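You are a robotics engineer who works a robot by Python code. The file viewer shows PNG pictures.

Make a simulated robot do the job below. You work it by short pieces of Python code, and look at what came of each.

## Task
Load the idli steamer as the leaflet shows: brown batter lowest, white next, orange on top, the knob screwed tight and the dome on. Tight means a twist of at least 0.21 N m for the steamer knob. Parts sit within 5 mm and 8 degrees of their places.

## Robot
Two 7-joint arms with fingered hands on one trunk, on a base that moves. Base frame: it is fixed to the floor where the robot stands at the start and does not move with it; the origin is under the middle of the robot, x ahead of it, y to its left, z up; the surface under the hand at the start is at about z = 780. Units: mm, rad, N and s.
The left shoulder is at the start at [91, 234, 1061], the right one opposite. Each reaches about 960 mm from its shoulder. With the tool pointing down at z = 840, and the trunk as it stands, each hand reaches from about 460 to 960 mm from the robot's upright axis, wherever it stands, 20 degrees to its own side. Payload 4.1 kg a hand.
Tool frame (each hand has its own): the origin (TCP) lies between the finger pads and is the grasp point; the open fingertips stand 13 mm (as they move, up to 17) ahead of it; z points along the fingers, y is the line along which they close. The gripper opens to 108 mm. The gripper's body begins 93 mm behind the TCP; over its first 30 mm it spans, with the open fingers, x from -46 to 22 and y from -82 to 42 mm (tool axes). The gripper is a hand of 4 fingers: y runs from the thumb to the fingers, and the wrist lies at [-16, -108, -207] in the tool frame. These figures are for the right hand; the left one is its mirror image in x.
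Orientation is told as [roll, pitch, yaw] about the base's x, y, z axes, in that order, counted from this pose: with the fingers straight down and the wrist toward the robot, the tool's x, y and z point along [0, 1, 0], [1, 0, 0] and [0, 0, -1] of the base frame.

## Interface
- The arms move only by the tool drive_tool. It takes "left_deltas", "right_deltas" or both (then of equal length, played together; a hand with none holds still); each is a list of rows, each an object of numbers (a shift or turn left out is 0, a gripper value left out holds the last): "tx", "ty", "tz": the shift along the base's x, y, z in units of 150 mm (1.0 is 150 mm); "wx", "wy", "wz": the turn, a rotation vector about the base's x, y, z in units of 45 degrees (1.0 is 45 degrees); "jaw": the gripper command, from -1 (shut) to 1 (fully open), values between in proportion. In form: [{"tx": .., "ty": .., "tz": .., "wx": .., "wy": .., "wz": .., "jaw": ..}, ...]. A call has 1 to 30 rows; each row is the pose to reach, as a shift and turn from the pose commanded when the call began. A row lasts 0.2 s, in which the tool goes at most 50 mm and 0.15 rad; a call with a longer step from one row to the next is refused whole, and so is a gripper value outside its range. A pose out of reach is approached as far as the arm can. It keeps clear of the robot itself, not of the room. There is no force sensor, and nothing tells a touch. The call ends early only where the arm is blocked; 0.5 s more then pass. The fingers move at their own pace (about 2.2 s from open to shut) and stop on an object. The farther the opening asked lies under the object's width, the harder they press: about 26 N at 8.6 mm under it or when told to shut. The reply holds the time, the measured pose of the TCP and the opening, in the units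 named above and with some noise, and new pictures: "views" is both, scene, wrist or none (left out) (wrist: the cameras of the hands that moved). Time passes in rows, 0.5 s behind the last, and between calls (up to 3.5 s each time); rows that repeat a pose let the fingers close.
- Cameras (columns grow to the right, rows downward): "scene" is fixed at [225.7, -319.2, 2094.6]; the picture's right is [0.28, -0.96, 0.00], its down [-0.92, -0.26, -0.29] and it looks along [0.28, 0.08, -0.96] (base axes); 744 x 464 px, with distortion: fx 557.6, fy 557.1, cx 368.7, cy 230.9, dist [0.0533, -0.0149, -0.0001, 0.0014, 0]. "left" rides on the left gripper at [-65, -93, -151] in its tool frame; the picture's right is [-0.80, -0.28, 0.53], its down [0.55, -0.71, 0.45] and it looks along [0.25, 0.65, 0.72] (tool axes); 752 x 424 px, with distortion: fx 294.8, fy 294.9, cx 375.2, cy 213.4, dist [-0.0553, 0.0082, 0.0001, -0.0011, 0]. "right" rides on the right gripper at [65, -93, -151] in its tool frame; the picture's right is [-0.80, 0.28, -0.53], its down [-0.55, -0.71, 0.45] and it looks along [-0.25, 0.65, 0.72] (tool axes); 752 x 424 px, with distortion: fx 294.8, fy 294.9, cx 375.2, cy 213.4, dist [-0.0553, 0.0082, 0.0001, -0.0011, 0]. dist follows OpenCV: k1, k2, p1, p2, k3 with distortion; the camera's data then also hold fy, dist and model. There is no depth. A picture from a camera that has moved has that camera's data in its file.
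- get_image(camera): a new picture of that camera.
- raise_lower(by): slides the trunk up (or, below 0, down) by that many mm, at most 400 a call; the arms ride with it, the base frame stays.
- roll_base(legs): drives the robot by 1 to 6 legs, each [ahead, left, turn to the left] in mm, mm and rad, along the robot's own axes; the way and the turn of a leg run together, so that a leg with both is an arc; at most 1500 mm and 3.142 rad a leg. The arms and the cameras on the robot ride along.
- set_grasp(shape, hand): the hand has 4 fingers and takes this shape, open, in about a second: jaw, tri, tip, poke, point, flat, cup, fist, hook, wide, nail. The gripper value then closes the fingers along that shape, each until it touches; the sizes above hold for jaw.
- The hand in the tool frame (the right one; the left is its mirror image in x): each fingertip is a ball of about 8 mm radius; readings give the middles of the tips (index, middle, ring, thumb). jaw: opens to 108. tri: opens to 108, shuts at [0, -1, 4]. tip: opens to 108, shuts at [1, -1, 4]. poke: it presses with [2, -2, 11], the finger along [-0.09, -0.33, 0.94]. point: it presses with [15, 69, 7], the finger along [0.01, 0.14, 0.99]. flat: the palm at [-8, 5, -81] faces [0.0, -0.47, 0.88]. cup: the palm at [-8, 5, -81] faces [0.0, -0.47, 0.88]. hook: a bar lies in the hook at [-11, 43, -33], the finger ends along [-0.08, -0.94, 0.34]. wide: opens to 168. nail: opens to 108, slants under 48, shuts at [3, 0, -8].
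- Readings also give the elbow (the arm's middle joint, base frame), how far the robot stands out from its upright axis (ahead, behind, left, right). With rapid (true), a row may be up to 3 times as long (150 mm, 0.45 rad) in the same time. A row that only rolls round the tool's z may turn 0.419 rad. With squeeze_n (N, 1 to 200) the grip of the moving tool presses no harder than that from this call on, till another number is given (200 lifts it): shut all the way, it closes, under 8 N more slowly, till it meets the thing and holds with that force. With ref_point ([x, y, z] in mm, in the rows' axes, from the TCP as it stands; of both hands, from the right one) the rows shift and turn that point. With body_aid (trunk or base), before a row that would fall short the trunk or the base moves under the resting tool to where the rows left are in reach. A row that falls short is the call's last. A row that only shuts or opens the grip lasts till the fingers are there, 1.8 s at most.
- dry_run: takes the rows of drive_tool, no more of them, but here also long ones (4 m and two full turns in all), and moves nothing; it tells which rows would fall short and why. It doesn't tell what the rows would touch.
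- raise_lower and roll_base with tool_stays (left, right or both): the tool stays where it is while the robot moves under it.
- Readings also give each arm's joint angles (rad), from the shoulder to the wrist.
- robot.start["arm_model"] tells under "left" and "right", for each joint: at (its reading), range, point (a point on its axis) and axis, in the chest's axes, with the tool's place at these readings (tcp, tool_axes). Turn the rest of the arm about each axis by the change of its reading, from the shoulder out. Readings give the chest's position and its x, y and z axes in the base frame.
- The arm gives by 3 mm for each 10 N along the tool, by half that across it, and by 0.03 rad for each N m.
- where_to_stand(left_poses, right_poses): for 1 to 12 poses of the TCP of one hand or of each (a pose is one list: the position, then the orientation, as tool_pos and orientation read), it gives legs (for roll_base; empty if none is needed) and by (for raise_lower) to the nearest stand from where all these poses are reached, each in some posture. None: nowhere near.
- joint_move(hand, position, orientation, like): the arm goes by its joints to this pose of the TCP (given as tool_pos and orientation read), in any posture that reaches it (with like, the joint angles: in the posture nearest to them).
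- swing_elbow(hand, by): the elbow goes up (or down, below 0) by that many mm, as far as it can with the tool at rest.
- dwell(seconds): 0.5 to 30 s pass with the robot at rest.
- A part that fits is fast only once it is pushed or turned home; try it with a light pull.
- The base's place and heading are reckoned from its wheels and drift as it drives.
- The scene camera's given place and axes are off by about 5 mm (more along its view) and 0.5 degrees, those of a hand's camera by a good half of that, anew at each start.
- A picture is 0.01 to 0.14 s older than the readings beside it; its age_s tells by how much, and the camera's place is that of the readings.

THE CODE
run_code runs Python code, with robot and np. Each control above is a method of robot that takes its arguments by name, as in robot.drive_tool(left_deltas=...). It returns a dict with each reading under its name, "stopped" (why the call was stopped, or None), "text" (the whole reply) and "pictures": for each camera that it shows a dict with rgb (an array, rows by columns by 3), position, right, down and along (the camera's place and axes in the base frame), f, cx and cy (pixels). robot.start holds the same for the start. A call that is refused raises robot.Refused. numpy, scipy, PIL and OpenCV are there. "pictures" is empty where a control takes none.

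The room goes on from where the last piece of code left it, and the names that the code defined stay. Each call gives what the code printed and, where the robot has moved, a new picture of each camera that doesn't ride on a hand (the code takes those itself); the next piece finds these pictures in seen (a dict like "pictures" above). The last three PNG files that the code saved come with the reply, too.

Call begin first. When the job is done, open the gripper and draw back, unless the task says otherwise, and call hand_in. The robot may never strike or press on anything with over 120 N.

Request:
begin()

```text
The code runs in /workdir/runs/start0.
clock: 0.0
left_tool_pos: [658.4, 144.3, 1050.1]
left_orientation: [0.0, 0.001, 0.001]
left_finger_gap: 107.6
left_shape: jaw
left_fingertips: [[-9.1, 60.8, 4.3], [9.8, 61.0, 4.2], [28.3, 62.3, -0.3], [6.7, -60.4, 2.2]]
left_joint angles: [1.401, 0.894, -0.771, 1.976, 1.134, -1.799, 1.203]
left_elbow: [422.9, 431.0, 1086.0]
right_tool_pos: [466.1, -341.5, 1069.4]
right_orientation: [-0.002, 0.003, 0.002]
right_finger_gap: 108.0
right_shape: jaw
right_fingertips: [[8.7, 61.2, 3.9], [-10.4, 62.3, 4.3], [-27.6, 61.9, 0.0], [-7.2, -60.7, 2.8]]
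right_joint angles: [0.906, 1.578, -0.131, 2.044, -1.569, 1.679, -2.419]
right_elbow: [196.5, -598.6, 1114.5]
trunk travel left (down, up): [-550.0, 390.0]
robot x, y, heading: [-1.1, 1.1, 0.002]
stands out: [740.0, 289.0, 507.0, 675.0]
chest position: [4.0, -0.1, 1043.4]
chest axes: [[1.0, 0.0, -0.0037], [0.0, 1.0, 0.001], [0.0037, -0.001, 1.0]]
at 0 s; pictures: scene
```

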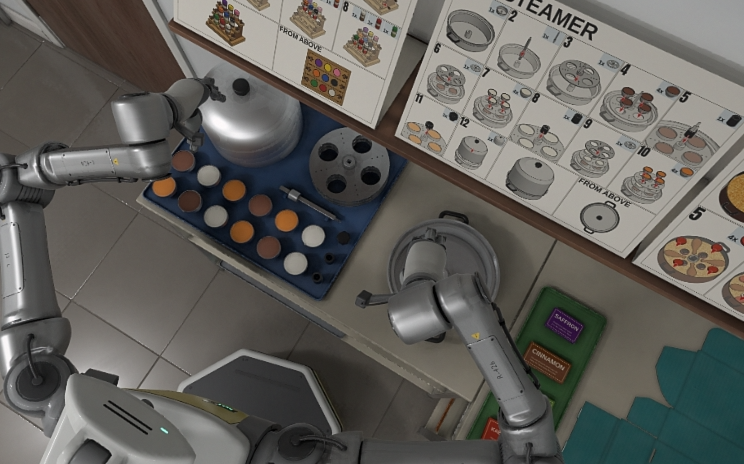

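```python
from PIL import Image
import cv2, json
print(robot.start.keys())
print(robot.start['arm_model'])
def save(p,name,scale=1,crop=None):
    im=Image.fromarray(p['rgb'] if isinstance(p,dict) else p)
    if crop: im=im.crop(crop)
    if scale!=1: im=im.resize((int(im.width*scale),int(im.height*scale)),Image.LANCZOS)
    im.save(name)
S=robot.start['pictures']['scene']
print({k:v for k,v in S.items() if k!='rgb'})
save(S,'a.png',4,(390,0,744,270))
r=robot.get_image(camera='left'); L=r['pictures']['left']; save(L,'l.png',2)
r=robot.get_image(camera='right'); R=r['pictures']['right']; save(R,'r.png',2)
print({k:v for k,v in R.items() if k!='rgb'})
print(r['text'])
```

```text
dict_keys(['stopped', 'text', 'clock', 'left_tool_pos', 'left_orientation', 'left_finger_gap', 'left_shape', 'left_fingertips', 'left_joint angles', 'left_elbow', 'right_tool_pos', 'right_orientation', 'right_finger_gap', 'right_shape', 'right_fingertips', 'right_joint angles', 'right_elbow', 'trunk travel left (down, up)', 'robot x, y, heading', 'stands out', 'chest position', 'chest axes', 'pictures', 'arm_model'])
{'left': {'at': [1.40115, 0.89396, -0.77213, 1.97571, 1.13411, -1.79961, 1.20271], 'range': [[-1.15192, 2.96706], [-0.40143, 2.56563], [-2.56563, 2.56563], [0.03491, 2.51327], [-2.86234, 2.86234], [-2.00713, 2.00713], [-3.00197, 3.00197]], 'point': [[66.1, 166.7, 0.4], [87.5, 234.9, 17.7], [181.3, 301.1, 21.6], [416.1, 432.1, 44.8], [461.0, 343.6, 92.9], [541.1, 163.3, 218.2], [574.4, 163.3, 174.5]], 'axis': [[0.0011, -0.9556, -0.2946], [0.1653, -0.2904, 0.9425], [-0.8167, -0.576, -0.0342], [0.2808, -0.3449, -0.8956], [-0.1415, 0.9081, -0.3941], [-0.7415, -0.361, -0.5656], [-0.6067, 0.0006, 0.7949]], 'slides': [False, False, False, False, False, False, False], 'tcp': [650.6, 146.9, 12.0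], 'tool_axes': [[-0.0006, 1.0, -0.0012], [1.0, 0.0006, 0.0061], [0.0061, -0.0012, -1.0]]}, 'right': {'at': [0.90635, 1.57725, -0.1316, 2.04361, -1.56923, 1.67988, -2.41868], 'range': [[-1.15192, 2.96706], [-0.40143, 2.56563], [-2.56563, 2.56563], [0.03491, 2.51327], [-2.86234, 2.86234], [-2.00713, 2.00713], [-3.00197, 3.00197]], 'point': [[66.1, -164.7, 0.7], [83.2, -235.8, 8.8], [109.3, -346.9, 21.9], [192.6, -598.3, 73.5], [264.7, -552.5, 143.0], [348.7, -355.8, 237.6], [382.0, -355.9, 193.9]], 'axis': [[-0.0011, -0.9551, 0.2964], [-0.6138, -0.2334, -0.7542], [0.2273, -0.9671, 0.1142], [-0.669, -0.0699, 0.74], [0.5265, 0.6582, 0.5381], [-0.5257, 0.7495, -0.4024], [0.6069, -0.0011, -0.7948]], 'slides': [False, False, False, False, False, False, False], 'tcp': [458.2, -339.9, 31.3], 'tool_axes': [[0.0002, 1.0, -0.0011], [1.0, -0.0002, 0.0064], [0.0064, -0.0011, -1.0]]}}
{'position': array([ 225.7, -319.2, 2094.6]), 'right': array([ 0.2767, -0.961 ,  0.    ]), 'down': array([-0.9197, -0.2648, -0.2899]), 'along': array([ 0.2786,  0.0802, -0.9571]), 'f': 557.6, 'cx': 368.7, 'cy': 230.9, 'fy': 557.1, 'dist': array([ 0.0533, -0.0149, -0.0001,  0.0014,  0.    ]), 'model': 'radial', 'age_s': 0.103}
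{'position': array([ 373.3, -277.2, 1220.6]), 'right': array([ 0.2819, -0.7989,  0.5313]), 'down': array([-0.7073, -0.5472, -0.4475]), 'along': array([ 0.6482, -0.2496, -0.7194]), 'f': 294.8, 'cx': 375.2, 'cy': 213.4, 'fy': 294.9, 'dist': array([-0.0553,  0.0082,  0.0001, -0.0011,  0.    ]), 'model': 'radial', 'age_s': 0.018}
taken
at 0 s; pictures: a.png, l.png, r.png
```

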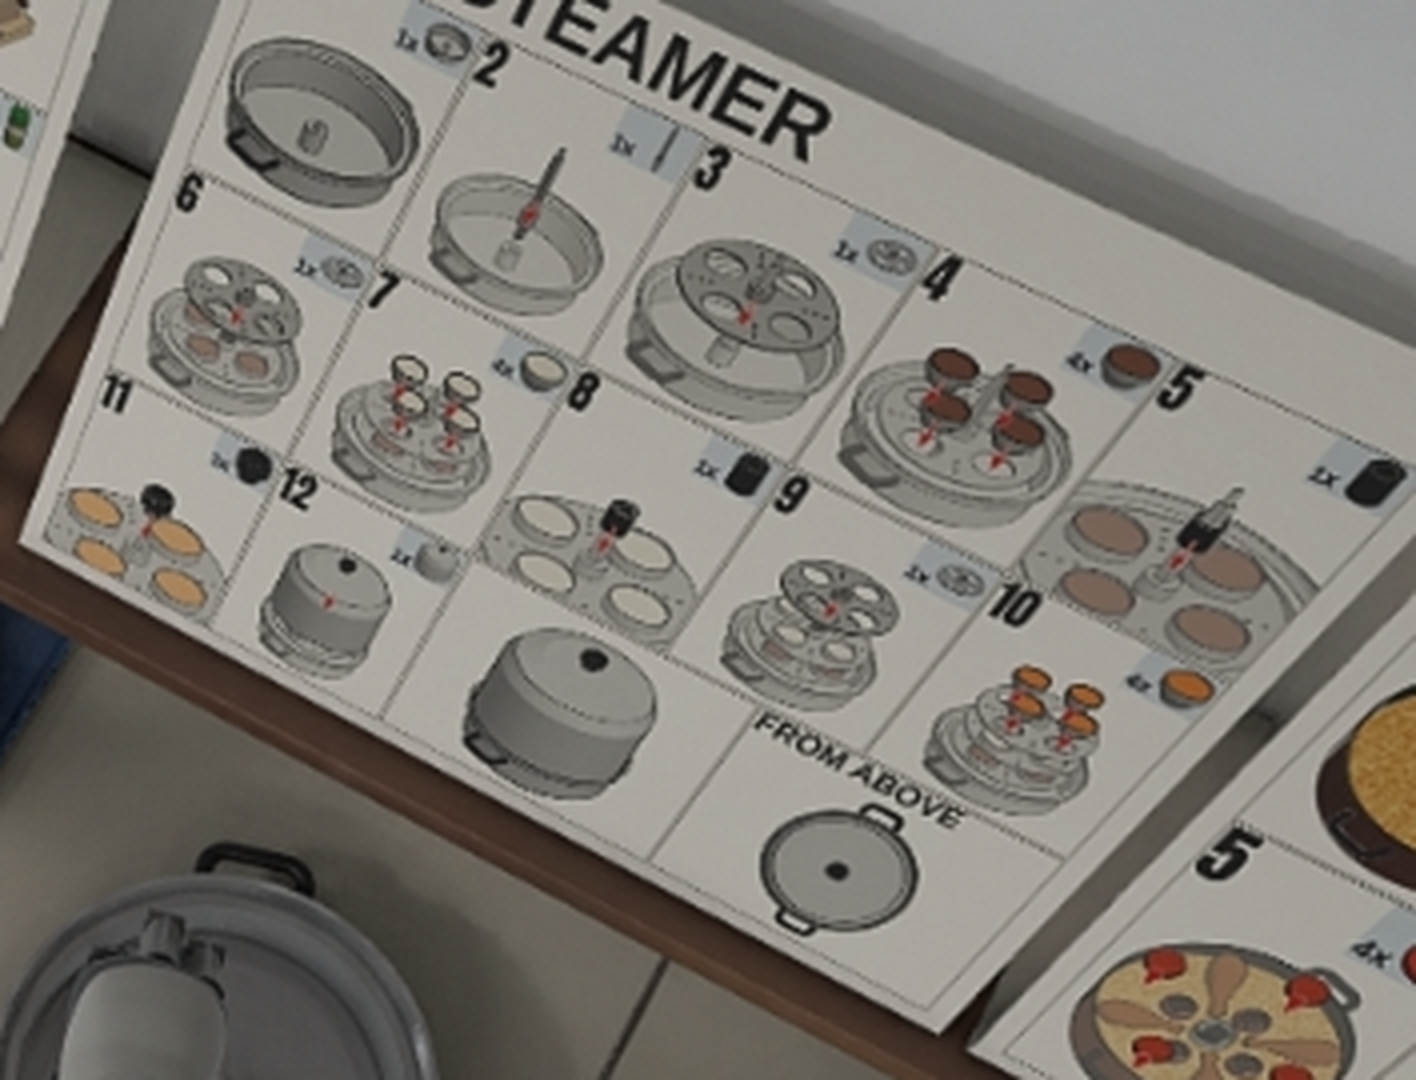

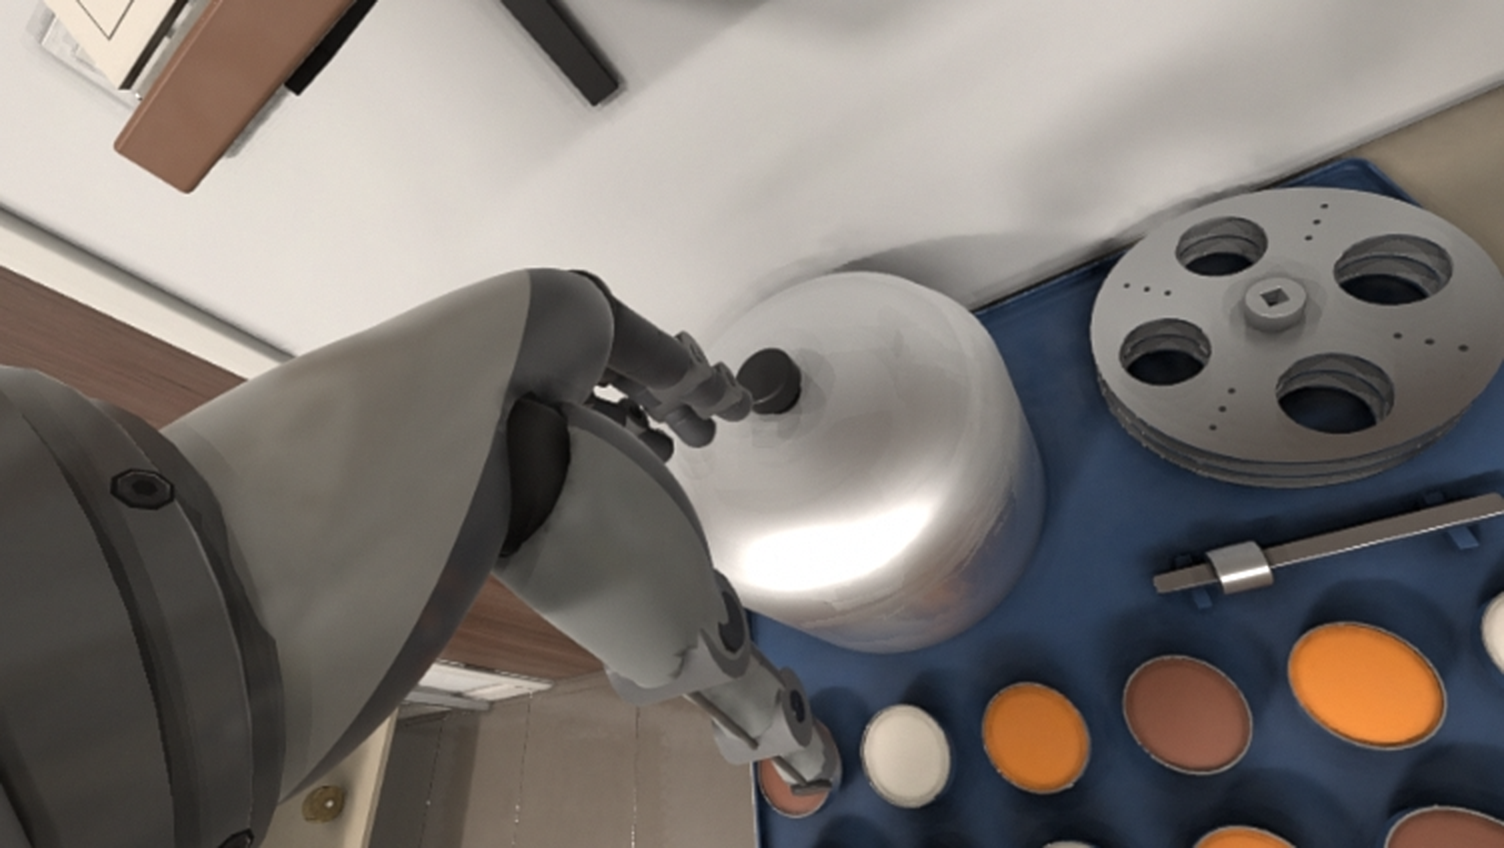

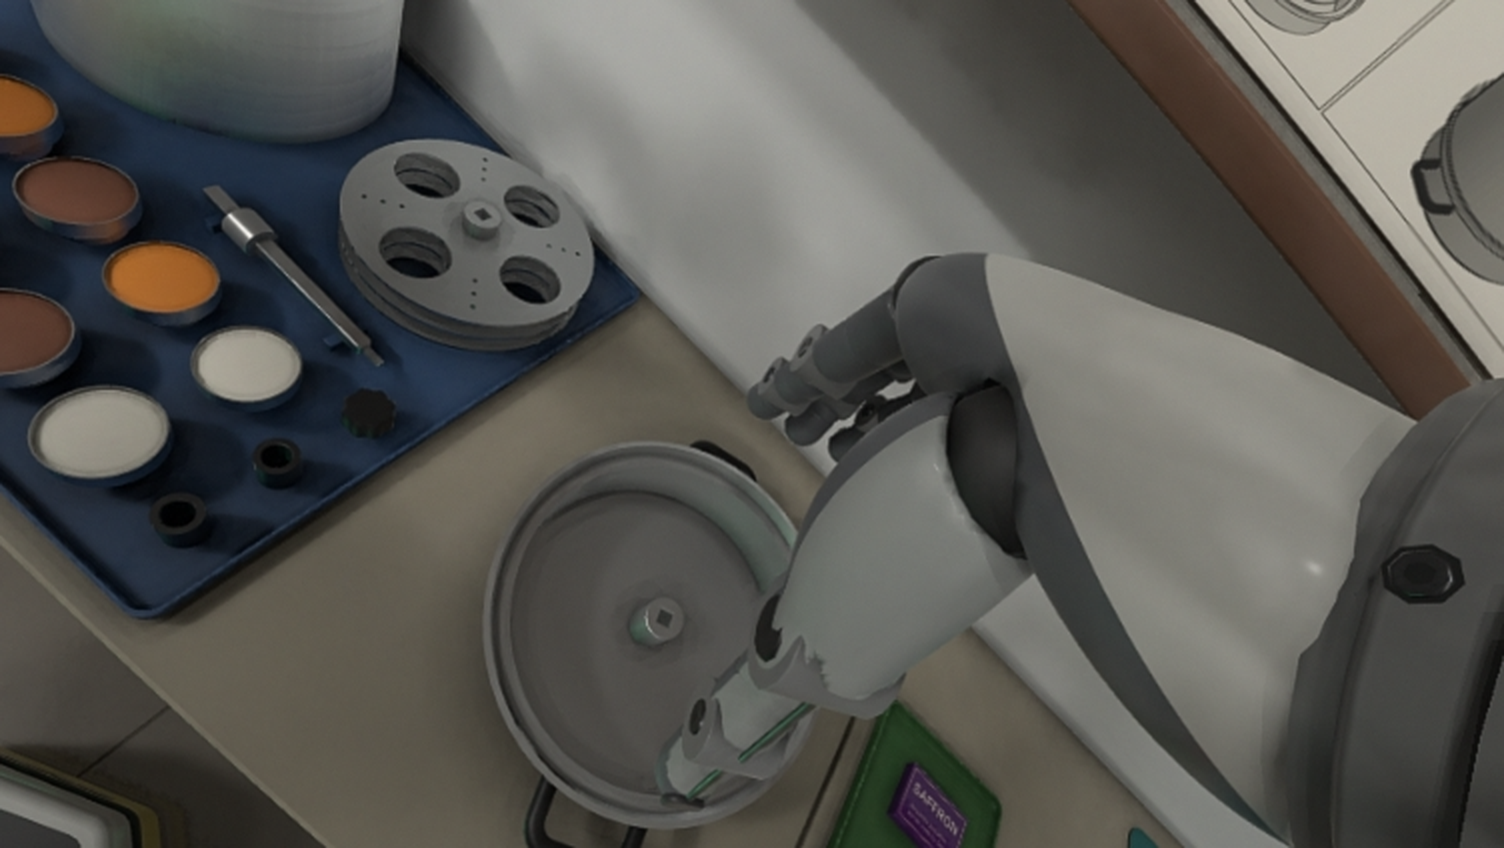

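```python
from scipy.spatial.transform import Rotation as Rot
from scipy.optimize import least_squares
np.set_printoptions(precision=2,suppress=True,linewidth=160)
def Kof(p): return np.array([[p['f'],0,p['cx']],[0,p.get('fy',p['f']),p['cy']],[0,0,1.]])
def Rc(p):
    M=np.array([p['right'],p['down'],p['along']],float)
    U,s,Vt=np.linalg.svd(M); return U@Vt
def ray(p,uv):
    uv=np.array(uv,float).reshape(-1,1,2)
    n=cv2.undistortPointsIter(uv,Kof(p),np.array(p['dist'],float),None,None,(3,50,1e-9)).reshape(-1,2)
    d=np.c_[n,np.ones(len(n))]@Rc(p)
    return d/np.linalg.norm(d,axis=1)[:,None]
def unp(p,uv,z):
    d=ray(p,uv); o=np.array(p['position'],float)
    t=(z-o[2])/d[:,2]
    out=o+d*t[:,None]
    return out[0] if np.ndim(uv)==1 else out
def proj(p,X):
    X=np.array(X,float); one=X.ndim==1
    Xc=(X.reshape(-1,3)-np.array(p['position']))@Rc(p).T
    uv,_=cv2.projectPoints(Xc,np.zeros(3),np.zeros(3),Kof(p),np.array(p['dist'],float))
    uv=uv.reshape(-1,2)
    return uv[0] if one else uv
def tri(obs):
    A=np.zeros((3,3));b=np.zeros(3)
    for p,uv in obs:
        d=ray(p,uv)[0];M=np.eye(3)-np.outer(d,d);A+=M;b+=M@np.array(p['position'])
    X=np.linalg.solve(A,b)
    return X,[ (proj(p,X)-np.array(uv)).round(1).tolist() for p,uv in obs]
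def topview(p,z,x0,x1,y0,y1,s=2,name=None,grid=50):
    # rows: x decreasing downwards, columns: y decreasing to the right
    xs=np.arange(x1,x0,-1/s); ys=np.arange(y1,y0,-1/s)
    X,Y=np.meshgrid(xs,ys,indexing='ij')
    P=np.c_[X.ravel(),Y.ravel(),np.full(X.size,z)]
    Xc=(P-np.array(p['position']))@Rc(p).T
    a=Xc[:,0]/Xc[:,2]; b=Xc[:,1]/Xc[:,2]; r2=a*a+b*b; k=p['dist']
    rad=1+k[0]*r2+k[1]*r2*r2
    u=a*rad+2*k[2]*a*b+k[3]*(r2+2*a*a); v=b*rad+k[2]*(r2+2*b*b)+2*k[3]*a*b
    u=u*p['f']+p['cx']; v=v*p.get('fy',p['f'])+p['cy']
    bad=(Xc[:,2]<=1)|(r2>3); u[bad]=-10
    im=cv2.remap(p['rgb'],u.reshape(X.shape).astype('f4'),v.reshape(X.shape).astype('f4'),cv2.INTER_CUBIC)
    im=np.ascontiguousarray(im)
    if grid:
        ov=im.copy()
        for x in np.arange(np.ceil(x0/grid)*grid,x1,grid):
            r=int(round((x1-x)*s)); cv2.line(ov,(0,r),(im.shape[1],r),(0,255,0),1)
        for y in np.arange(np.ceil(y0/grid)*grid,y1,grid):
            c=int(round((y1-y)*s)); cv2.line(ov,(c,0),(c,im.shape[0]),(0,255,0),1)
        im=cv2.addWeighted(im,0.7,ov,0.3,0)
        for x in np.arange(np.ceil(x0/grid)*grid,x1,grid):
            cv2.putText(im,'%d'%x,(2,int((x1-x)*s)-2),0,0.45,(255,255,0),1)
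        for y in np.arange(np.ceil(y0/grid)*grid,y1,grid):
            cv2.putText(im,'%d'%y,(int((y1-y)*s)+2,12),0,0.45,(255,255,0),1)
    if name: Image.fromarray(im).save(name)
    return im
save(S,'a.png',4,(120,50,520,350))
topview(S,780,250,950,-650,400,1.4,'b.png')
print('hub plate',tri([(S,(349,161)),(L,(1275/2,297/2)),(R,(484/2,215/2))]))
print('dome knob',tri([(S,(241,86)),(L,(768/2,372/2))]))
print('knob',tri([(S,(344,237)),(R,(370/2,410/2))]))
print('orange cup',tri([(S,(286.5,220)),(L,(1366/2,684/2)),(R,(161/2,276/2))]))
print('brown cup',tri([(S,(260,205)),(L,(1187/2,713/2)),(R,(76/2,193/2))]))
print('white cup',tri([(S,(313,236)),(R,(246/2,363/2))]))
```

```text
hub plate (array([ 746.2 , -122.23,  837.77]), [[1.2, 1.8], [-3.1, -1.4], [-1.3, -1.4]])
dome knob (array([798.44, 142.12, 975.03]), [[1.9, 1.6], [-4.7, 0.2]])
knob (array([ 577.7 , -154.03,  774.45]), [[-0.2, 0.1], [0.4, -0.0]])
orange cup (array([565.83, -16.58, 815.63]), [[0.5, 1.7], [-2.4, -0.7], [0.4, -2.3]])
brown cup (array([585.11,  56.82, 813.51]), [[0.9, 1.7], [-2.6, 0.3], [0.9, -2.4]])
white cup (array([553.11, -83.06, 794.13]), [[-0.4, 0.4], [1.2, -0.3]])
at 0 s; pictures: a.png, b.png
```

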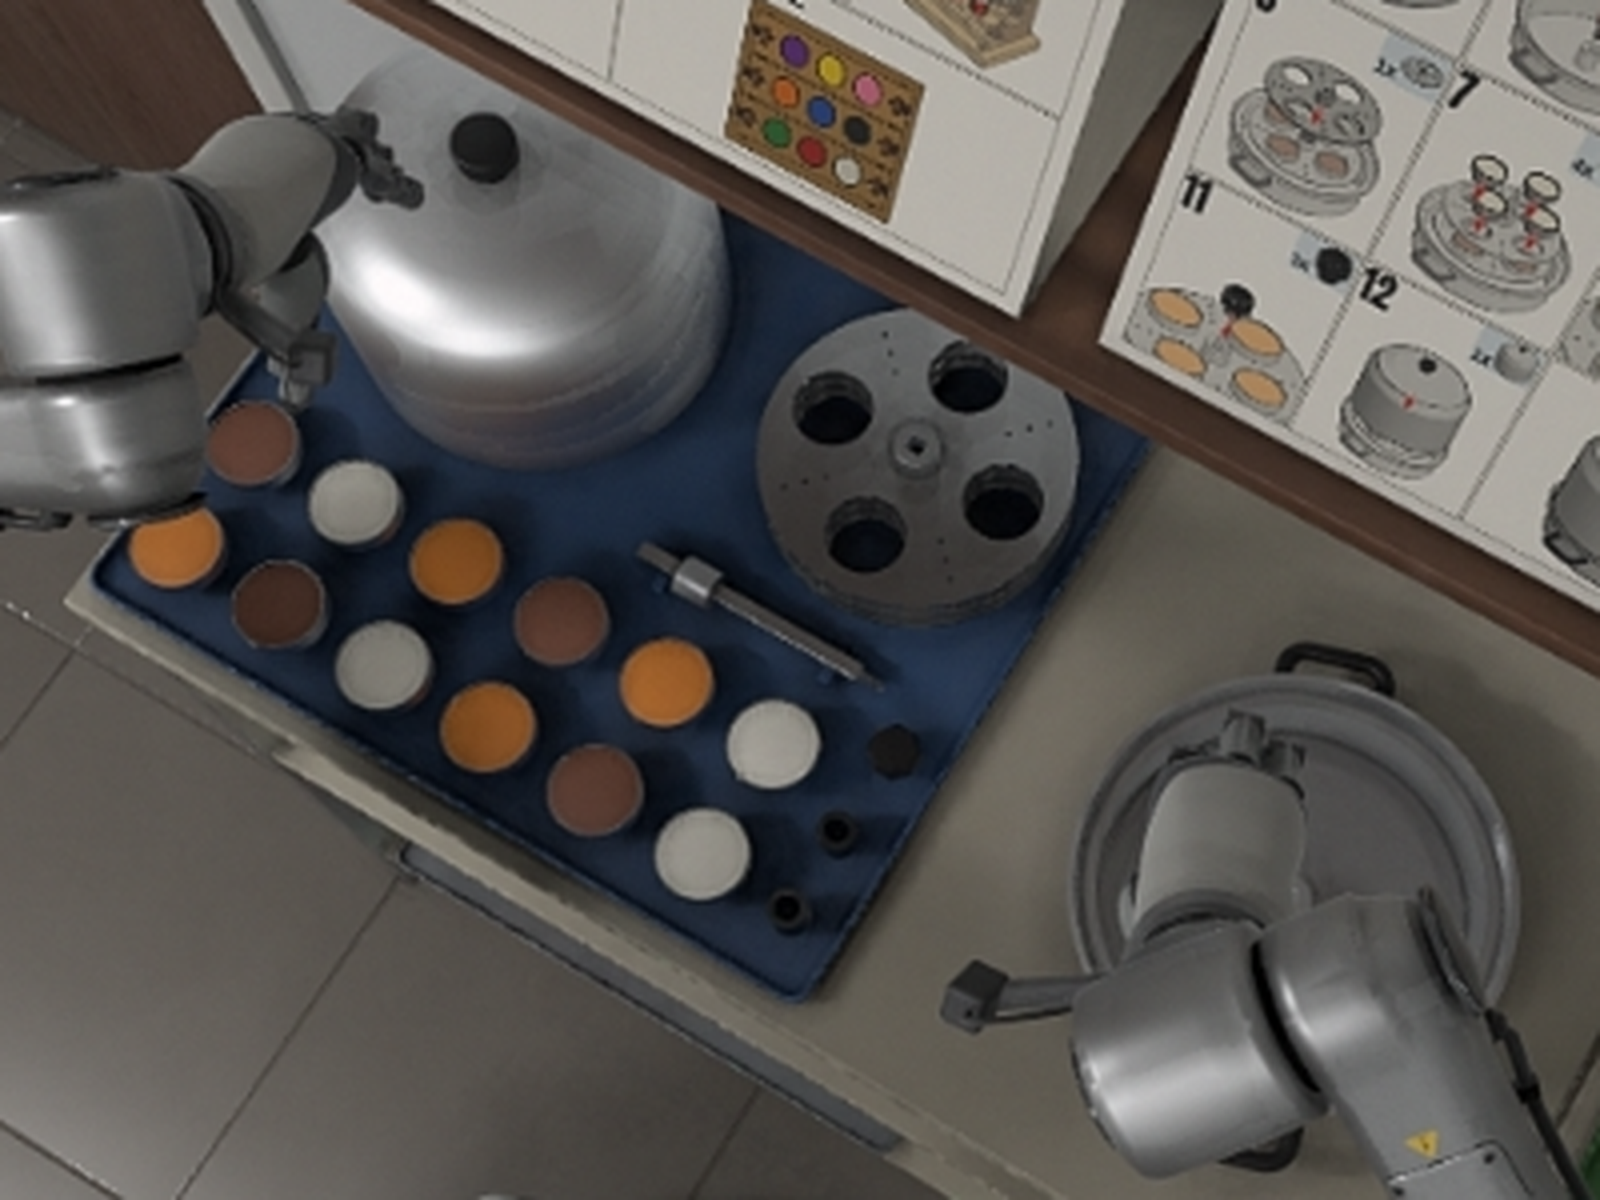

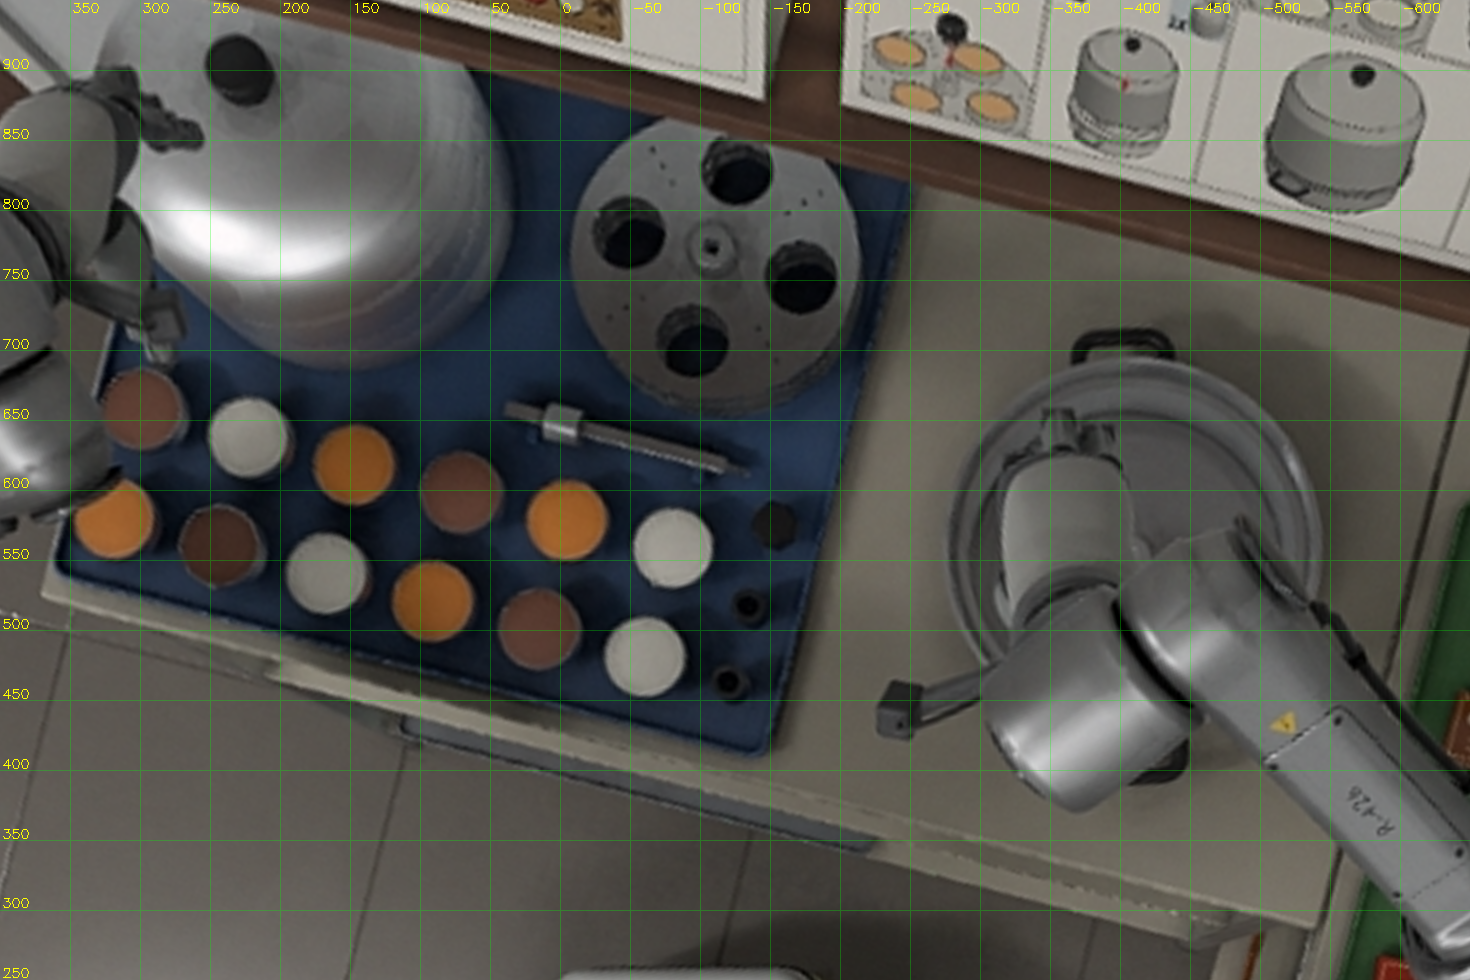

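```python
R0=np.array([[0,1,0],[1,0,0],[0,0,-1.]]).T
def o2R(o): return Rot.from_euler('xyz',o).as_matrix()@R0
def R2o(R): return Rot.from_matrix(R@R0.T).as_euler('xyz')
def Rz(d): return Rot.from_euler('z',d,degrees=True).as_matrix()
def Ry(d): return Rot.from_euler('y',d,degrees=True).as_matrix()
def Rx(d): return Rot.from_euler('x',d,degrees=True).as_matrix()
last=robot.start
CMD={h:[np.array(last[h+'_tool_pos'],float),o2R(last[h+'_orientation'])] for h in('left','right')}
def meas(h,r=None):
    r=r or last
    return np.array(r[h+'_tool_pos'],float),o2R(r[h+'_orientation'])
def row(h,p,R,jaw=None,base=None):
    p0,Rb=base or CMD[h]
    t=(np.array(p)-p0)/150; w=Rot.from_matrix(R@Rb.T).as_rotvec()/(np.pi/4)
    d=dict(tx=t[0],ty=t[1],tz=t[2],wx=w[0],wy=w[1],wz=w[2])
    d={k:float(v) for k,v in d.items()}
    if jaw is not None: d['jaw']=float(jaw)
    return d
def interp(p0,Ra,p1,Rb,step=35,astep=0.12):
    w=Rot.from_matrix(Rb@Ra.T).as_rotvec()
    n=int(max(1,np.ceil(np.linalg.norm(p1-p0)/step),np.ceil(np.linalg.norm(w)/astep)))
    return [(p0+(p1-p0)*k/n,Rot.from_rotvec(w*k/n).as_matrix()@Ra) for k in range(1,n+1)]
class Stop(Exception): pass
def status(h):
    p,R=meas(h)
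    e=Rot.from_matrix(R@CMD[h][1].T).as_rotvec()
    print(h,'t=%.0f'%last['clock'],'pos',p,'err',p-CMD[h][0],'rot err deg',np.degrees(e),'gap',last[h+'_finger_gap'],'stopped',last['stopped'])
def play(h,poses,jaw=None,quiet=False,**kw):
    global last
    for i in range(0,len(poses),30):
        ch=poses[i:i+30]
        rows=[row(h,q[0],q[1],q[2] if len(q)>2 else jaw) for q in ch]
        last=robot.drive_tool(**{h+'_deltas':rows},**kw)
        CMD[h]=[np.array(ch[-1][0],float),ch[-1][1]]
        if last['stopped']:
            status(h); print(last['text'][:600])
            CMD[h]=list(meas(h)); raise Stop(last['stopped'])
    if not quiet: status(h)
    return last
def goto(h,p=None,R=None,jaw=None,step=35,astep=0.12,hold=0,quiet=False,**kw):
    p=CMD[h][0] if p is None else np.array(p,float); R=CMD[h][1] if R is None else R
    poses=interp(CMD[h][0],CMD[h][1],p,R,step,astep)+[(p,R)]*hold
    return play(h,poses,jaw,quiet,**kw)
def path(h,wps,jaw=None,step=35,astep=0.12,quiet=False,**kw):
    p0,Ra=CMD[h]; poses=[]
    for p,R in wps:
        p=p0 if p is None else np.array(p,float); R=Ra if R is None else R
        poses+=interp(p0,Ra,p,R,step,astep); p0,Ra=p,R
    return play(h,poses,jaw,quiet,**kw)
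def dry(h,wps):
    rows=[row(h,p,R) for p,R in wps]
    r=robot.dry_run(**{h+'_deltas':rows}); return r['text']
PICS=[]
def snap(cam,name=None,scale=2,crop=None):
    r=robot.get_image(camera=cam); p=r['pictures'][cam]
    p['idx']=len(PICS); p['cam']=cam
    if cam!='scene': p['tool']=meas(cam); p['cmd']=[CMD[cam][0].copy(),CMD[cam][1].copy()]
    PICS.append(p)
    if name: save(p,name,scale,crop)
    return p
save(S,'a.png',6,(130,0,260,90))
print(tri([(S,(171,25)),(L,(117/2,150/2))]))
print(r.keys())
for z in (1100,1150,1200,1250):
    print(z,unp(S,[(171,25),(400,150),(640,285)],z), unp(L,[(117/2,150/2),(210/2,0)],z), unp(R,[(1068/2,0),(1410/2,410/2)],z))
```

```text
(array([ 758.63,  210.17, 1217.99]), [[0.0, -0.0], [-0.0, 0.0]])
dict_keys(['stopped', 'text', 'taken', 'pictures'])
1100 [[ 830.36  281.43 1100.  ]
 [ 690.31 -248.8  1100.  ]
 [ 552.09 -729.54 1100.  ]] [[-607.17 -702.54 1100.  ]
 [-453.13 -337.02 1100.  ]] [[ 2383.72  -705.87  1100.  ]
 [ 2135.37 -2358.43  1100.  ]]
1150 [[ 799.96  251.24 1150.  ]
 [ 666.96 -252.34 1150.  ]
 [ 535.68 -708.91 1150.  ]] [[ -28.38 -315.76 1150.  ]
 [  49.55 -130.83 1150.  ]] [[ 1550.21  -528.14  1150.  ]
 [ 1404.83 -1495.57  1150.  ]]
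1200 [[ 769.56  221.04 1200.  ]
 [ 643.6  -255.88 1200.  ]
 [ 519.27 -688.28 1200.  ]] [[ 550.41   71.02 1200.  ]
 [ 552.24   75.35 1200.  ]] [[ 716.7  -350.42 1200.  ]
 [ 674.28 -632.7  1200.  ]]
1250 [[ 739.17  190.85 1250.  ]
 [ 620.24 -259.41 1250.  ]
 [ 502.86 -667.65 1250.  ]] [[1129.2   457.8  1250.  ]
 [1054.92  281.54 1250.  ]] [[-116.8  -172.7  1250.  ]
 [ -56.26  230.17 1250.  ]]
at 0 s; pictures: a.png
```

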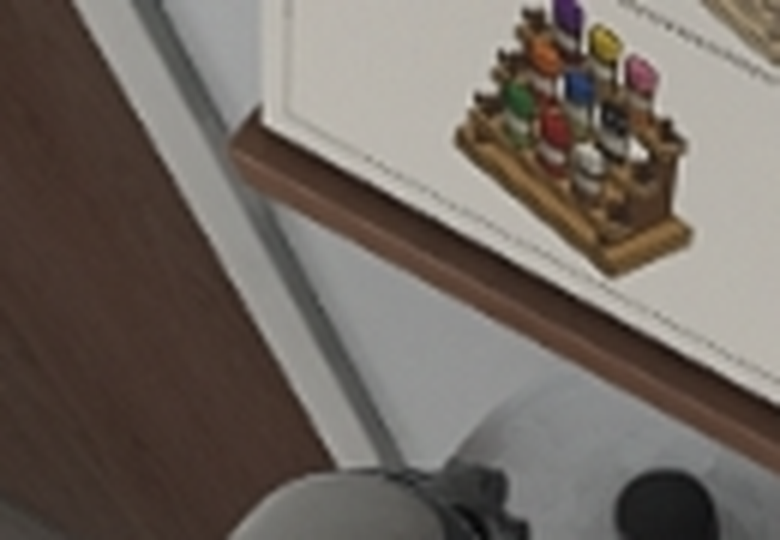

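```python
TH=-14.3
U=Rz(TH)@np.array([1.,0,0]); V=Rz(TH)@np.array([0,1.,0]); Z=np.array([0,0,1.])
def uv(p): return np.array([np.dot(p,U),np.dot(p,V),p[2]])
def W(u,v,z): return U*u+V*v+Z*z
RD=Rz(TH)@R0
CAMT={'right':(np.array([65,-93,-151.]),np.array([[-0.80,0.28,-0.53],[-0.55,-0.71,0.45],[-0.25,0.65,0.72]])),
      'left':(np.array([-65,-93,-151.]),np.array([[-0.80,-0.28,0.53],[0.55,-0.71,0.45],[0.25,0.65,0.72]]))}
for h,p in(('right',R),('left',L)):
    pp,RR=meas(h)
    print(h,RR.T@(p['position']-pp),Rc(p)@RR)
def lookpose(h,T,d,Rt,px=None):
    px=px or ((200,200) if h=='right' else (552,200))
    c,M=CAMT[h]
    dc=np.array([(px[0]-375)/294.8,(px[1]-213)/294.8,1]); dc/=np.linalg.norm(dc)
    dw=Rt@(M.T@dc)
    return np.array(T)-d*dw-Rt@c
goto('left',[520,330,1060],Rz(-10)@R0)
p=lookpose('right',[555,-405,810],300,RD); print(p)
goto('right',p+[0,0,20],RD,hold=1)
P1=snap('right','a.png')
print(last['right_joint angles'])
```

```text
right [  64.18  -93.12 -151.05] [[-0.8   0.28 -0.53]
 [-0.54 -0.71  0.45]
 [-0.25  0.65  0.72]]
left [ -63.91  -94.32 -151.01] [[-0.8  -0.28  0.53]
 [ 0.55 -0.71  0.45]
 [ 0.25  0.65  0.72]]
left t=2 pos [ 520.8  330.8 1058.2] err [ 0.8  0.8 -1.8] rot err deg [-0.25 -0.07  0.14] gap 107.6 stopped None
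[ 484.53 -520.4   920.59]
right t=4 pos [ 483.3 -519.1  942.8] err [-1.23  1.3   2.21] rot err deg [-0.07 -0.28  0.03] gap 108.0 stopped None
[-0.023, 1.436, 0.51, 1.894, -1.864, 1.497, -2.677]
at 4 s; pictures: scene, a.png
```

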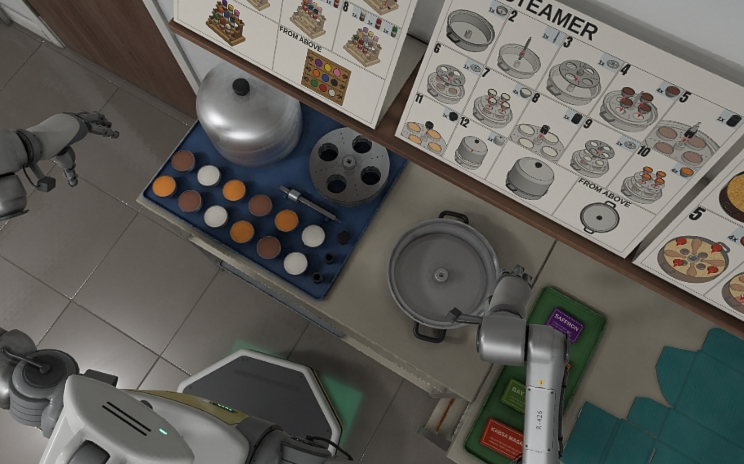

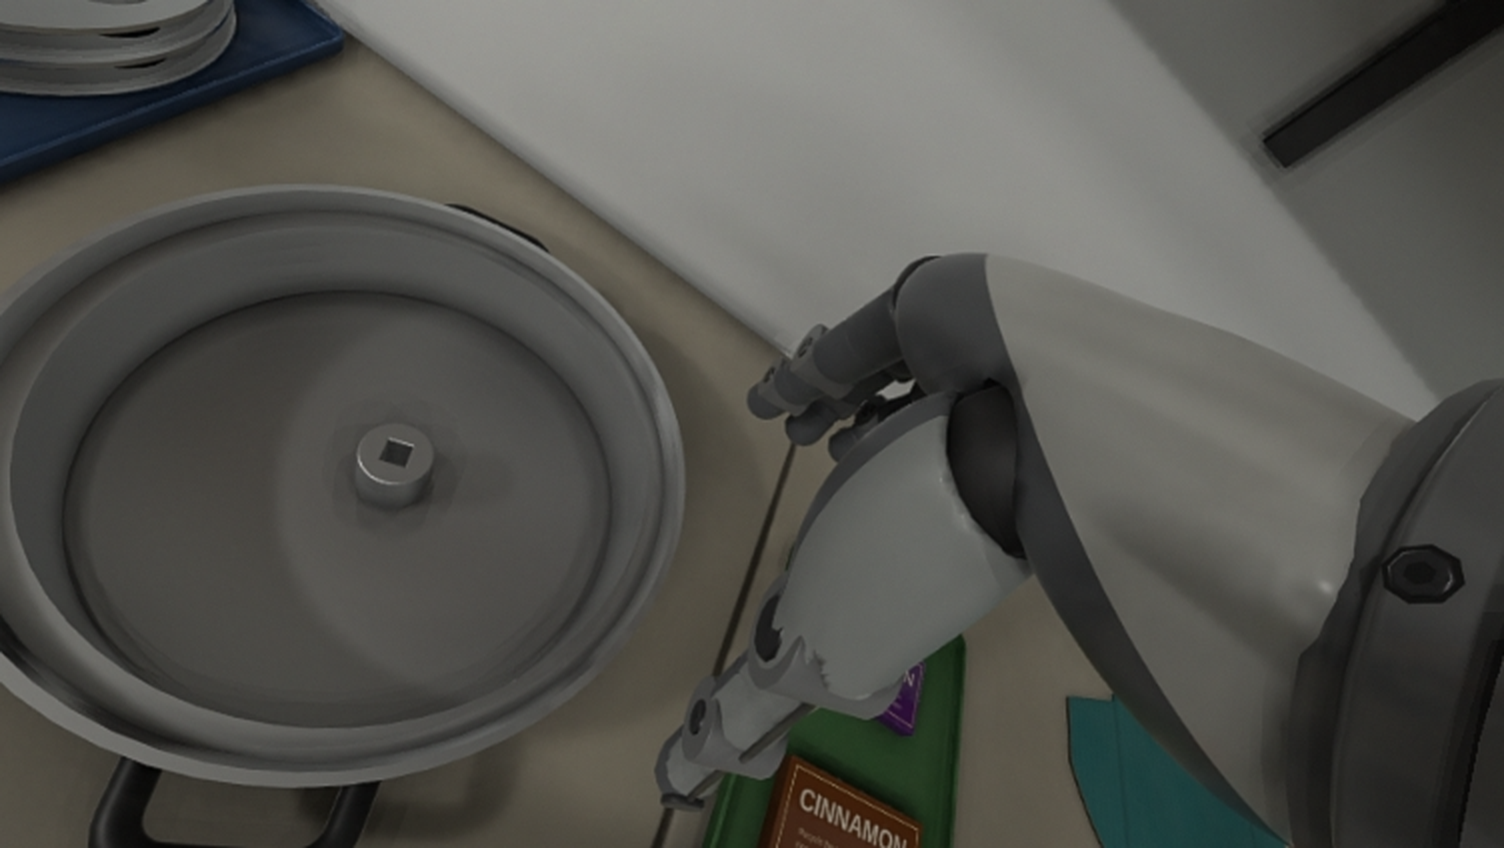

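```python
S0=seen['scene']
for i in range(5):
    last=robot.dwell(seconds=0.5); status('right')
    q=robot.get_image(camera='right')['pictures']['right']; print('   ',q['position'],np.round(q['along'],4).tolist())
T=np.array([555,-405,820.])
Rt=Rz(25)@RD
p=lookpose('right',T,280,Rt); print(p)
goto('right',p+[0,0,20],Rt,hold=2)
P2=snap('right','a.png')
print(last['right_joint angles'])
Rt=Rz(-30)@RD
p=lookpose('right',T,280,Rt); print(p)
print(dry('right',[(p+[0,0,20],Rt)]))
```

```text
right t=5 pos [ 483.3 -519.   942.8] err [-1.23  1.4   2.21] rot err deg [-0.07 -0.28  0.03] gap 108.0 stopped None
    [ 408.5 -433.4 1093.8] [0.5707, -0.4024, -0.7157]
right t=5 pos [ 483.3 -519.   942.7] err [-1.23  1.4   2.11] rot err deg [-0.07 -0.28  0.03] gap 108.0 stopped None
    [ 408.6 -433.4 1093.8] [0.5707, -0.4023, -0.7158]
right t=6 pos [ 483.3 -519.   942.7] err [-1.23  1.4   2.11] rot err deg [-0.07 -0.28  0.03] gap 108.0 stopped None
    [ 408.5 -433.4 1093.8] [0.5707, -0.4023, -0.7158]
right t=6 pos [ 483.3 -519.   942.7] err [-1.23  1.4   2.11] rot err deg [-0.07 -0.28  0.03] gap 108.0 stopped None
    [ 408.5 -433.4 1093.8] [0.5707, -0.4023, -0.7158]
right t=7 pos [ 483.3 -519.   942.7] err [-1.23  1.4   2.11] rot err deg [-0.07 -0.28  0.03] gap 108.0 stopped None
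    [ 408.5 -433.4 1093.8] [0.5707, -0.4023, -0.7158]
[ 547.8  -533.52  913.15]
right t=8 pos [ 523.4 -527.6  937.2] err [-24.4    5.92   4.05] rot err deg [  0.13  -0.1  -10.07] gap 108.0 stopped None
[0.019, 1.573, 0.279, 1.7, -1.613, 1.22, -3.009]
[ 445.6  -472.82  913.15]
every row is in reach
right fingertips at the last pose, as now bent (base frame): [[463.0, -511.0, 934.0], [448.0, -523.0, 934.0], [434.0, -533.0, 938.0], [379.0, -421.0, 935.0]]
at 8 s; pictures: scene, a.png
```

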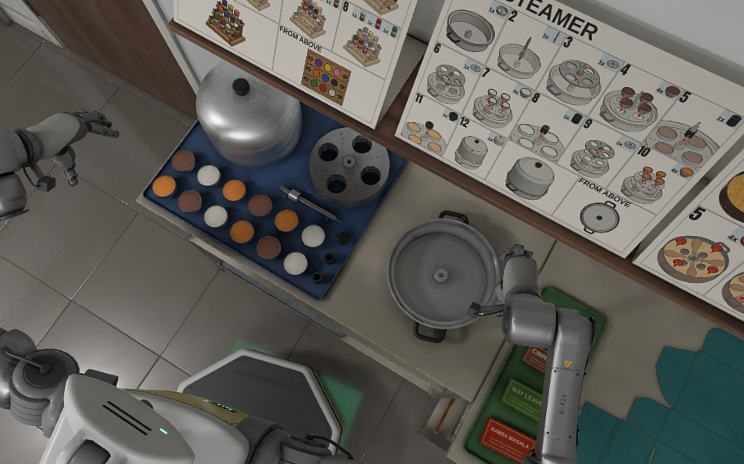

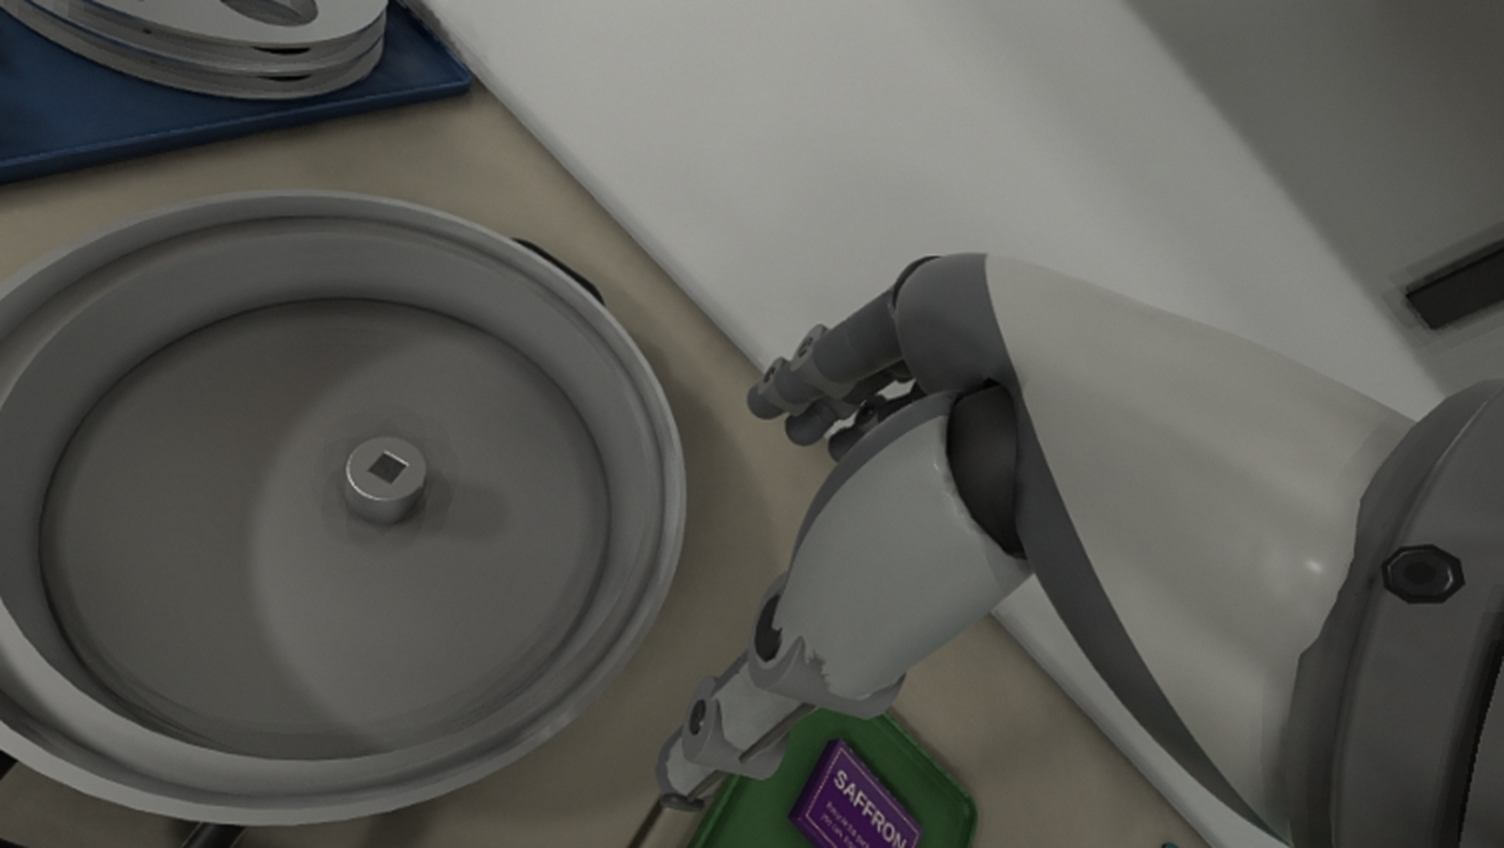

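```python
print(last['text'])
AM=robot.start['arm_model']
def fk(h,q,r=None,pts=False):
    r=r or last
    m=AM[h]; T=np.eye(4); P=[]
    for i in range(7):
        a=np.array(m['axis'][i]);a=a/np.linalg.norm(a); c=np.array(m['point'][i])
        P.append((T@np.r_[c,1])[:3])
        Ri=Rot.from_rotvec(a*(q[i]-m['at'][i])).as_matrix(); Ti=np.eye(4);Ti[:3,:3]=Ri;Ti[:3,3]=c-Ri@c
        T=T@Ti
    p=(T@np.r_[m['tcp'],1])[:3]; Rt=T[:3,:3]@np.array(m['tool_axes']).T
    C=np.array(r['chest axes']).T; c0=np.array(r['chest position'])
    if pts: return C@p+c0,C@Rt,np.array([C@x+c0 for x in P])
    return C@p+c0,C@Rt
def ik(h,p,Rt,q0,dz=0,w=0.5):
    lo,hi=np.array(AM[h]['range']).T
    q0=np.clip(q0,lo+0.02,hi-0.02)
    def f(q):
        a,b=fk(h,q)
        return np.r_[a+[0,0,dz]-p,200*Rot.from_matrix(b@Rt.T).as_rotvec(),w*(q-q0)]
    s=least_squares(f,q0,bounds=(lo+0.01,hi-0.01))
    return s.x,np.linalg.norm(s.fun[:6])
a,b=fk('right',last['right_joint angles']); print(a,meas('right')[0],np.degrees(Rot.from_matrix(b@meas('right')[1].T).as_rotvec()))
q=np.array(last['right_joint angles']); q2=q.copy(); q2[4]+=np.pi; q2[5]*=-1; q2[6]+=np.pi
print(ik('right',*meas('right'),q2))
print(last['chest position'],last['chest axes'],last['robot x, y, heading'])
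```

```text
clock: 8.3
left_tool_pos: [520.6, 330.3, 1058.6]
left_orientation: [-0.003, 0.001, -0.17]
left_finger_gap: 107.6
left_shape: jaw
left_fingertips: [[-9.1, 60.8, 4.3], [10.0, 61.9, 3.8], [28.3, 62.3, -0.3], [6.7, -60.4, 2.2]]
left_joint angles: [0.99, 1.587, -0.363, 2.318, 1.573, -1.47, 0.883]
left_elbow: [202.1, 594.8, 1123.0]
right_tool_pos: [523.4, -527.6, 937.2]
right_orientation: [0.002, -0.002, 0.011]
right_finger_gap: 108.0
right_shape: jaw
right_fingertips: [[8.7, 61.2, 3.9], [-10.4, 62.3, 4.3], [-27.6, 61.9, 0.0], [-7.2, -60.7, 2.8]]
right_joint angles: [0.019, 1.573, 0.279, 1.7, -1.613, 1.22, -3.009]
right_elbow: [101.8, -621.1, 1053.3]
right hand out of reach, approached as far as the arm can: row 3 (row 3: joint 7 at its end (1 is at the shoulder); short by 9.0 mm and 0.07 rad)
right joints allow a turn about the tool's z of: [6.109, 0.0]
trunk travel left (down, up): [-550.0, 390.0]
robot x, y, heading: [-1.0, 1.1, 0.002]
stands out: [605.0, 289.0, 666.0, 687.0]
chest position: [3.4, 0.9, 1043.7]
chest axes: [[1.0, 0.0, -0.0025], [0.0, 1.0, 0.0004], [0.0025, -0.0004, 1.0]]
[ 520.62 -524.91  940.36] [ 523.4 -527.6  937.2] [-0.15 -0.22  0.01]
(array([-0.03,  1.54,  0.29,  2.09,  1.37, -1.24,  0.52]), np.float64(0.0013905888768090356))
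[3.4, 0.9, 1043.7] [[1.0, 0.0, -0.0025], [0.0, 1.0, 0.0004], [0.0025, -0.0004, 1.0]] [-1.0, 1.1, 0.002]
at 8 s; pictures: none, as the robot has not moved
```

```python
def play(h,poses,jaw=None,quiet=False,**kw):
    global last
    for i in range(0,len(poses),30):
        ch=poses[i:i+30]
        rows=[row(h,q[0],q[1],q[2] if len(q)>2 else jaw) for q in ch]
        last=robot.drive_tool(**{h+'_deltas':rows},**kw)
        CMD[h]=[np.array(ch[-1][0],float),ch[-1][1]]
        odd=[l for l in last['text'].split('\n') if 'out of reach' in l or 'blocked' in l or 'short' in l]
        if last['stopped'] or odd:
            status(h); print(odd)
            CMD[h]=list(meas(h)); raise Stop(str(last['stopped'])+str(odd))
    if not quiet: status(h)
    return last
CMD['right']=list(meas('right'))
goto('right',W(470,-430,1020),Rz(-20)@R0,hold=1)
q=np.array(last['right_joint angles']); q2=q.copy(); q2[4]+=np.pi; q2[5]*=-1; q2[6]+=np.pi
q2,e=ik('right',*meas('right'),q2); print(q,q2,e)
for t in np.linspace(0,1,11):
    a,b,P=fk('right',q+(q2-q)*t,pts=True); print(round(t,1),uv(a),uv(P[5]),uv(P[3]),uv(a+b@CAMT['right'][0]))
```

```text
right t=10 pos [ 348.4 -532.6 1020.3] err [-0.83  0.17  0.3 ] rot err deg [ 0.08 -0.27  0.23] gap 108.0 stopped None
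[-0.44  1.4   1.2   2.04 -1.69  1.76 -2.66] [-0.45  1.36  1.16  2.43  1.48 -1.76  0.85] 0.0008583211518739662
0.0 [ 465.34 -428.8  1022.81] [ 354.65 -434.66 1229.01] [ 158.52 -596.94 1016.09] [ 378.02 -355.28 1173.3 ]
0.1 [ 467.78 -314.95 1081.38] [ 335.66 -427.71 1238.32] [ 157.81 -596.93 1014.9 ] [ 359.06 -330.82 1235.02]
0.2 [ 437.6  -235.53 1180.82] [ 320.1  -426.45 1248.24] [ 157.1  -596.91 1013.71] [ 340.52 -344.28 1300.93]
0.3 [ 404.57 -219.59 1297.7 ] [ 309.41 -429.67 1257.59] [ 156.38 -596.88 1012.51] [ 340.29 -391.01 1344.16]
0.4 [ 399.25 -265.93 1395.45] [ 304.46 -435.73 1265.15] [ 155.66 -596.86 1011.32] [ 361.99 -444.41 1346.12]
0.5 [ 433.21 -345.95 1440.32] [ 305.41 -442.77 1269.77] [ 154.94 -596.82 1010.14] [ 391.05 -475.2  1309.2 ]
0.6 [ 492.21 -421.45 1416.97] [ 311.69 -448.87 1270.49] [ 154.21 -596.79 1008.95] [ 407.72 -471.16 1255.51]
0.7 [ 545.74 -465.05 1334.53] [ 322.07 -452.35 1266.65] [ 153.47 -596.75 1007.76] [ 404.42 -441.56 1211.43]
0.8 [ 565.1  -470.97 1220.48] [ 334.82 -451.88 1257.92] [ 152.73 -596.7  1006.58] [ 390.66 -405.45 1189.54]
0.9 [ 537.46 -452.27 1107.29] [ 347.84 -446.64 1244.43] [ 151.99 -596.65 1005.4 ] [ 381.58 -376.34 1182.19]
1.0 [ 469.16 -430.04 1020.3 ] [ 358.96 -436.43 1226.73] [ 151.24 -596.6  1004.22] [ 382.13 -356.87 1171.12]
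at 10 s; pictures: scene
```

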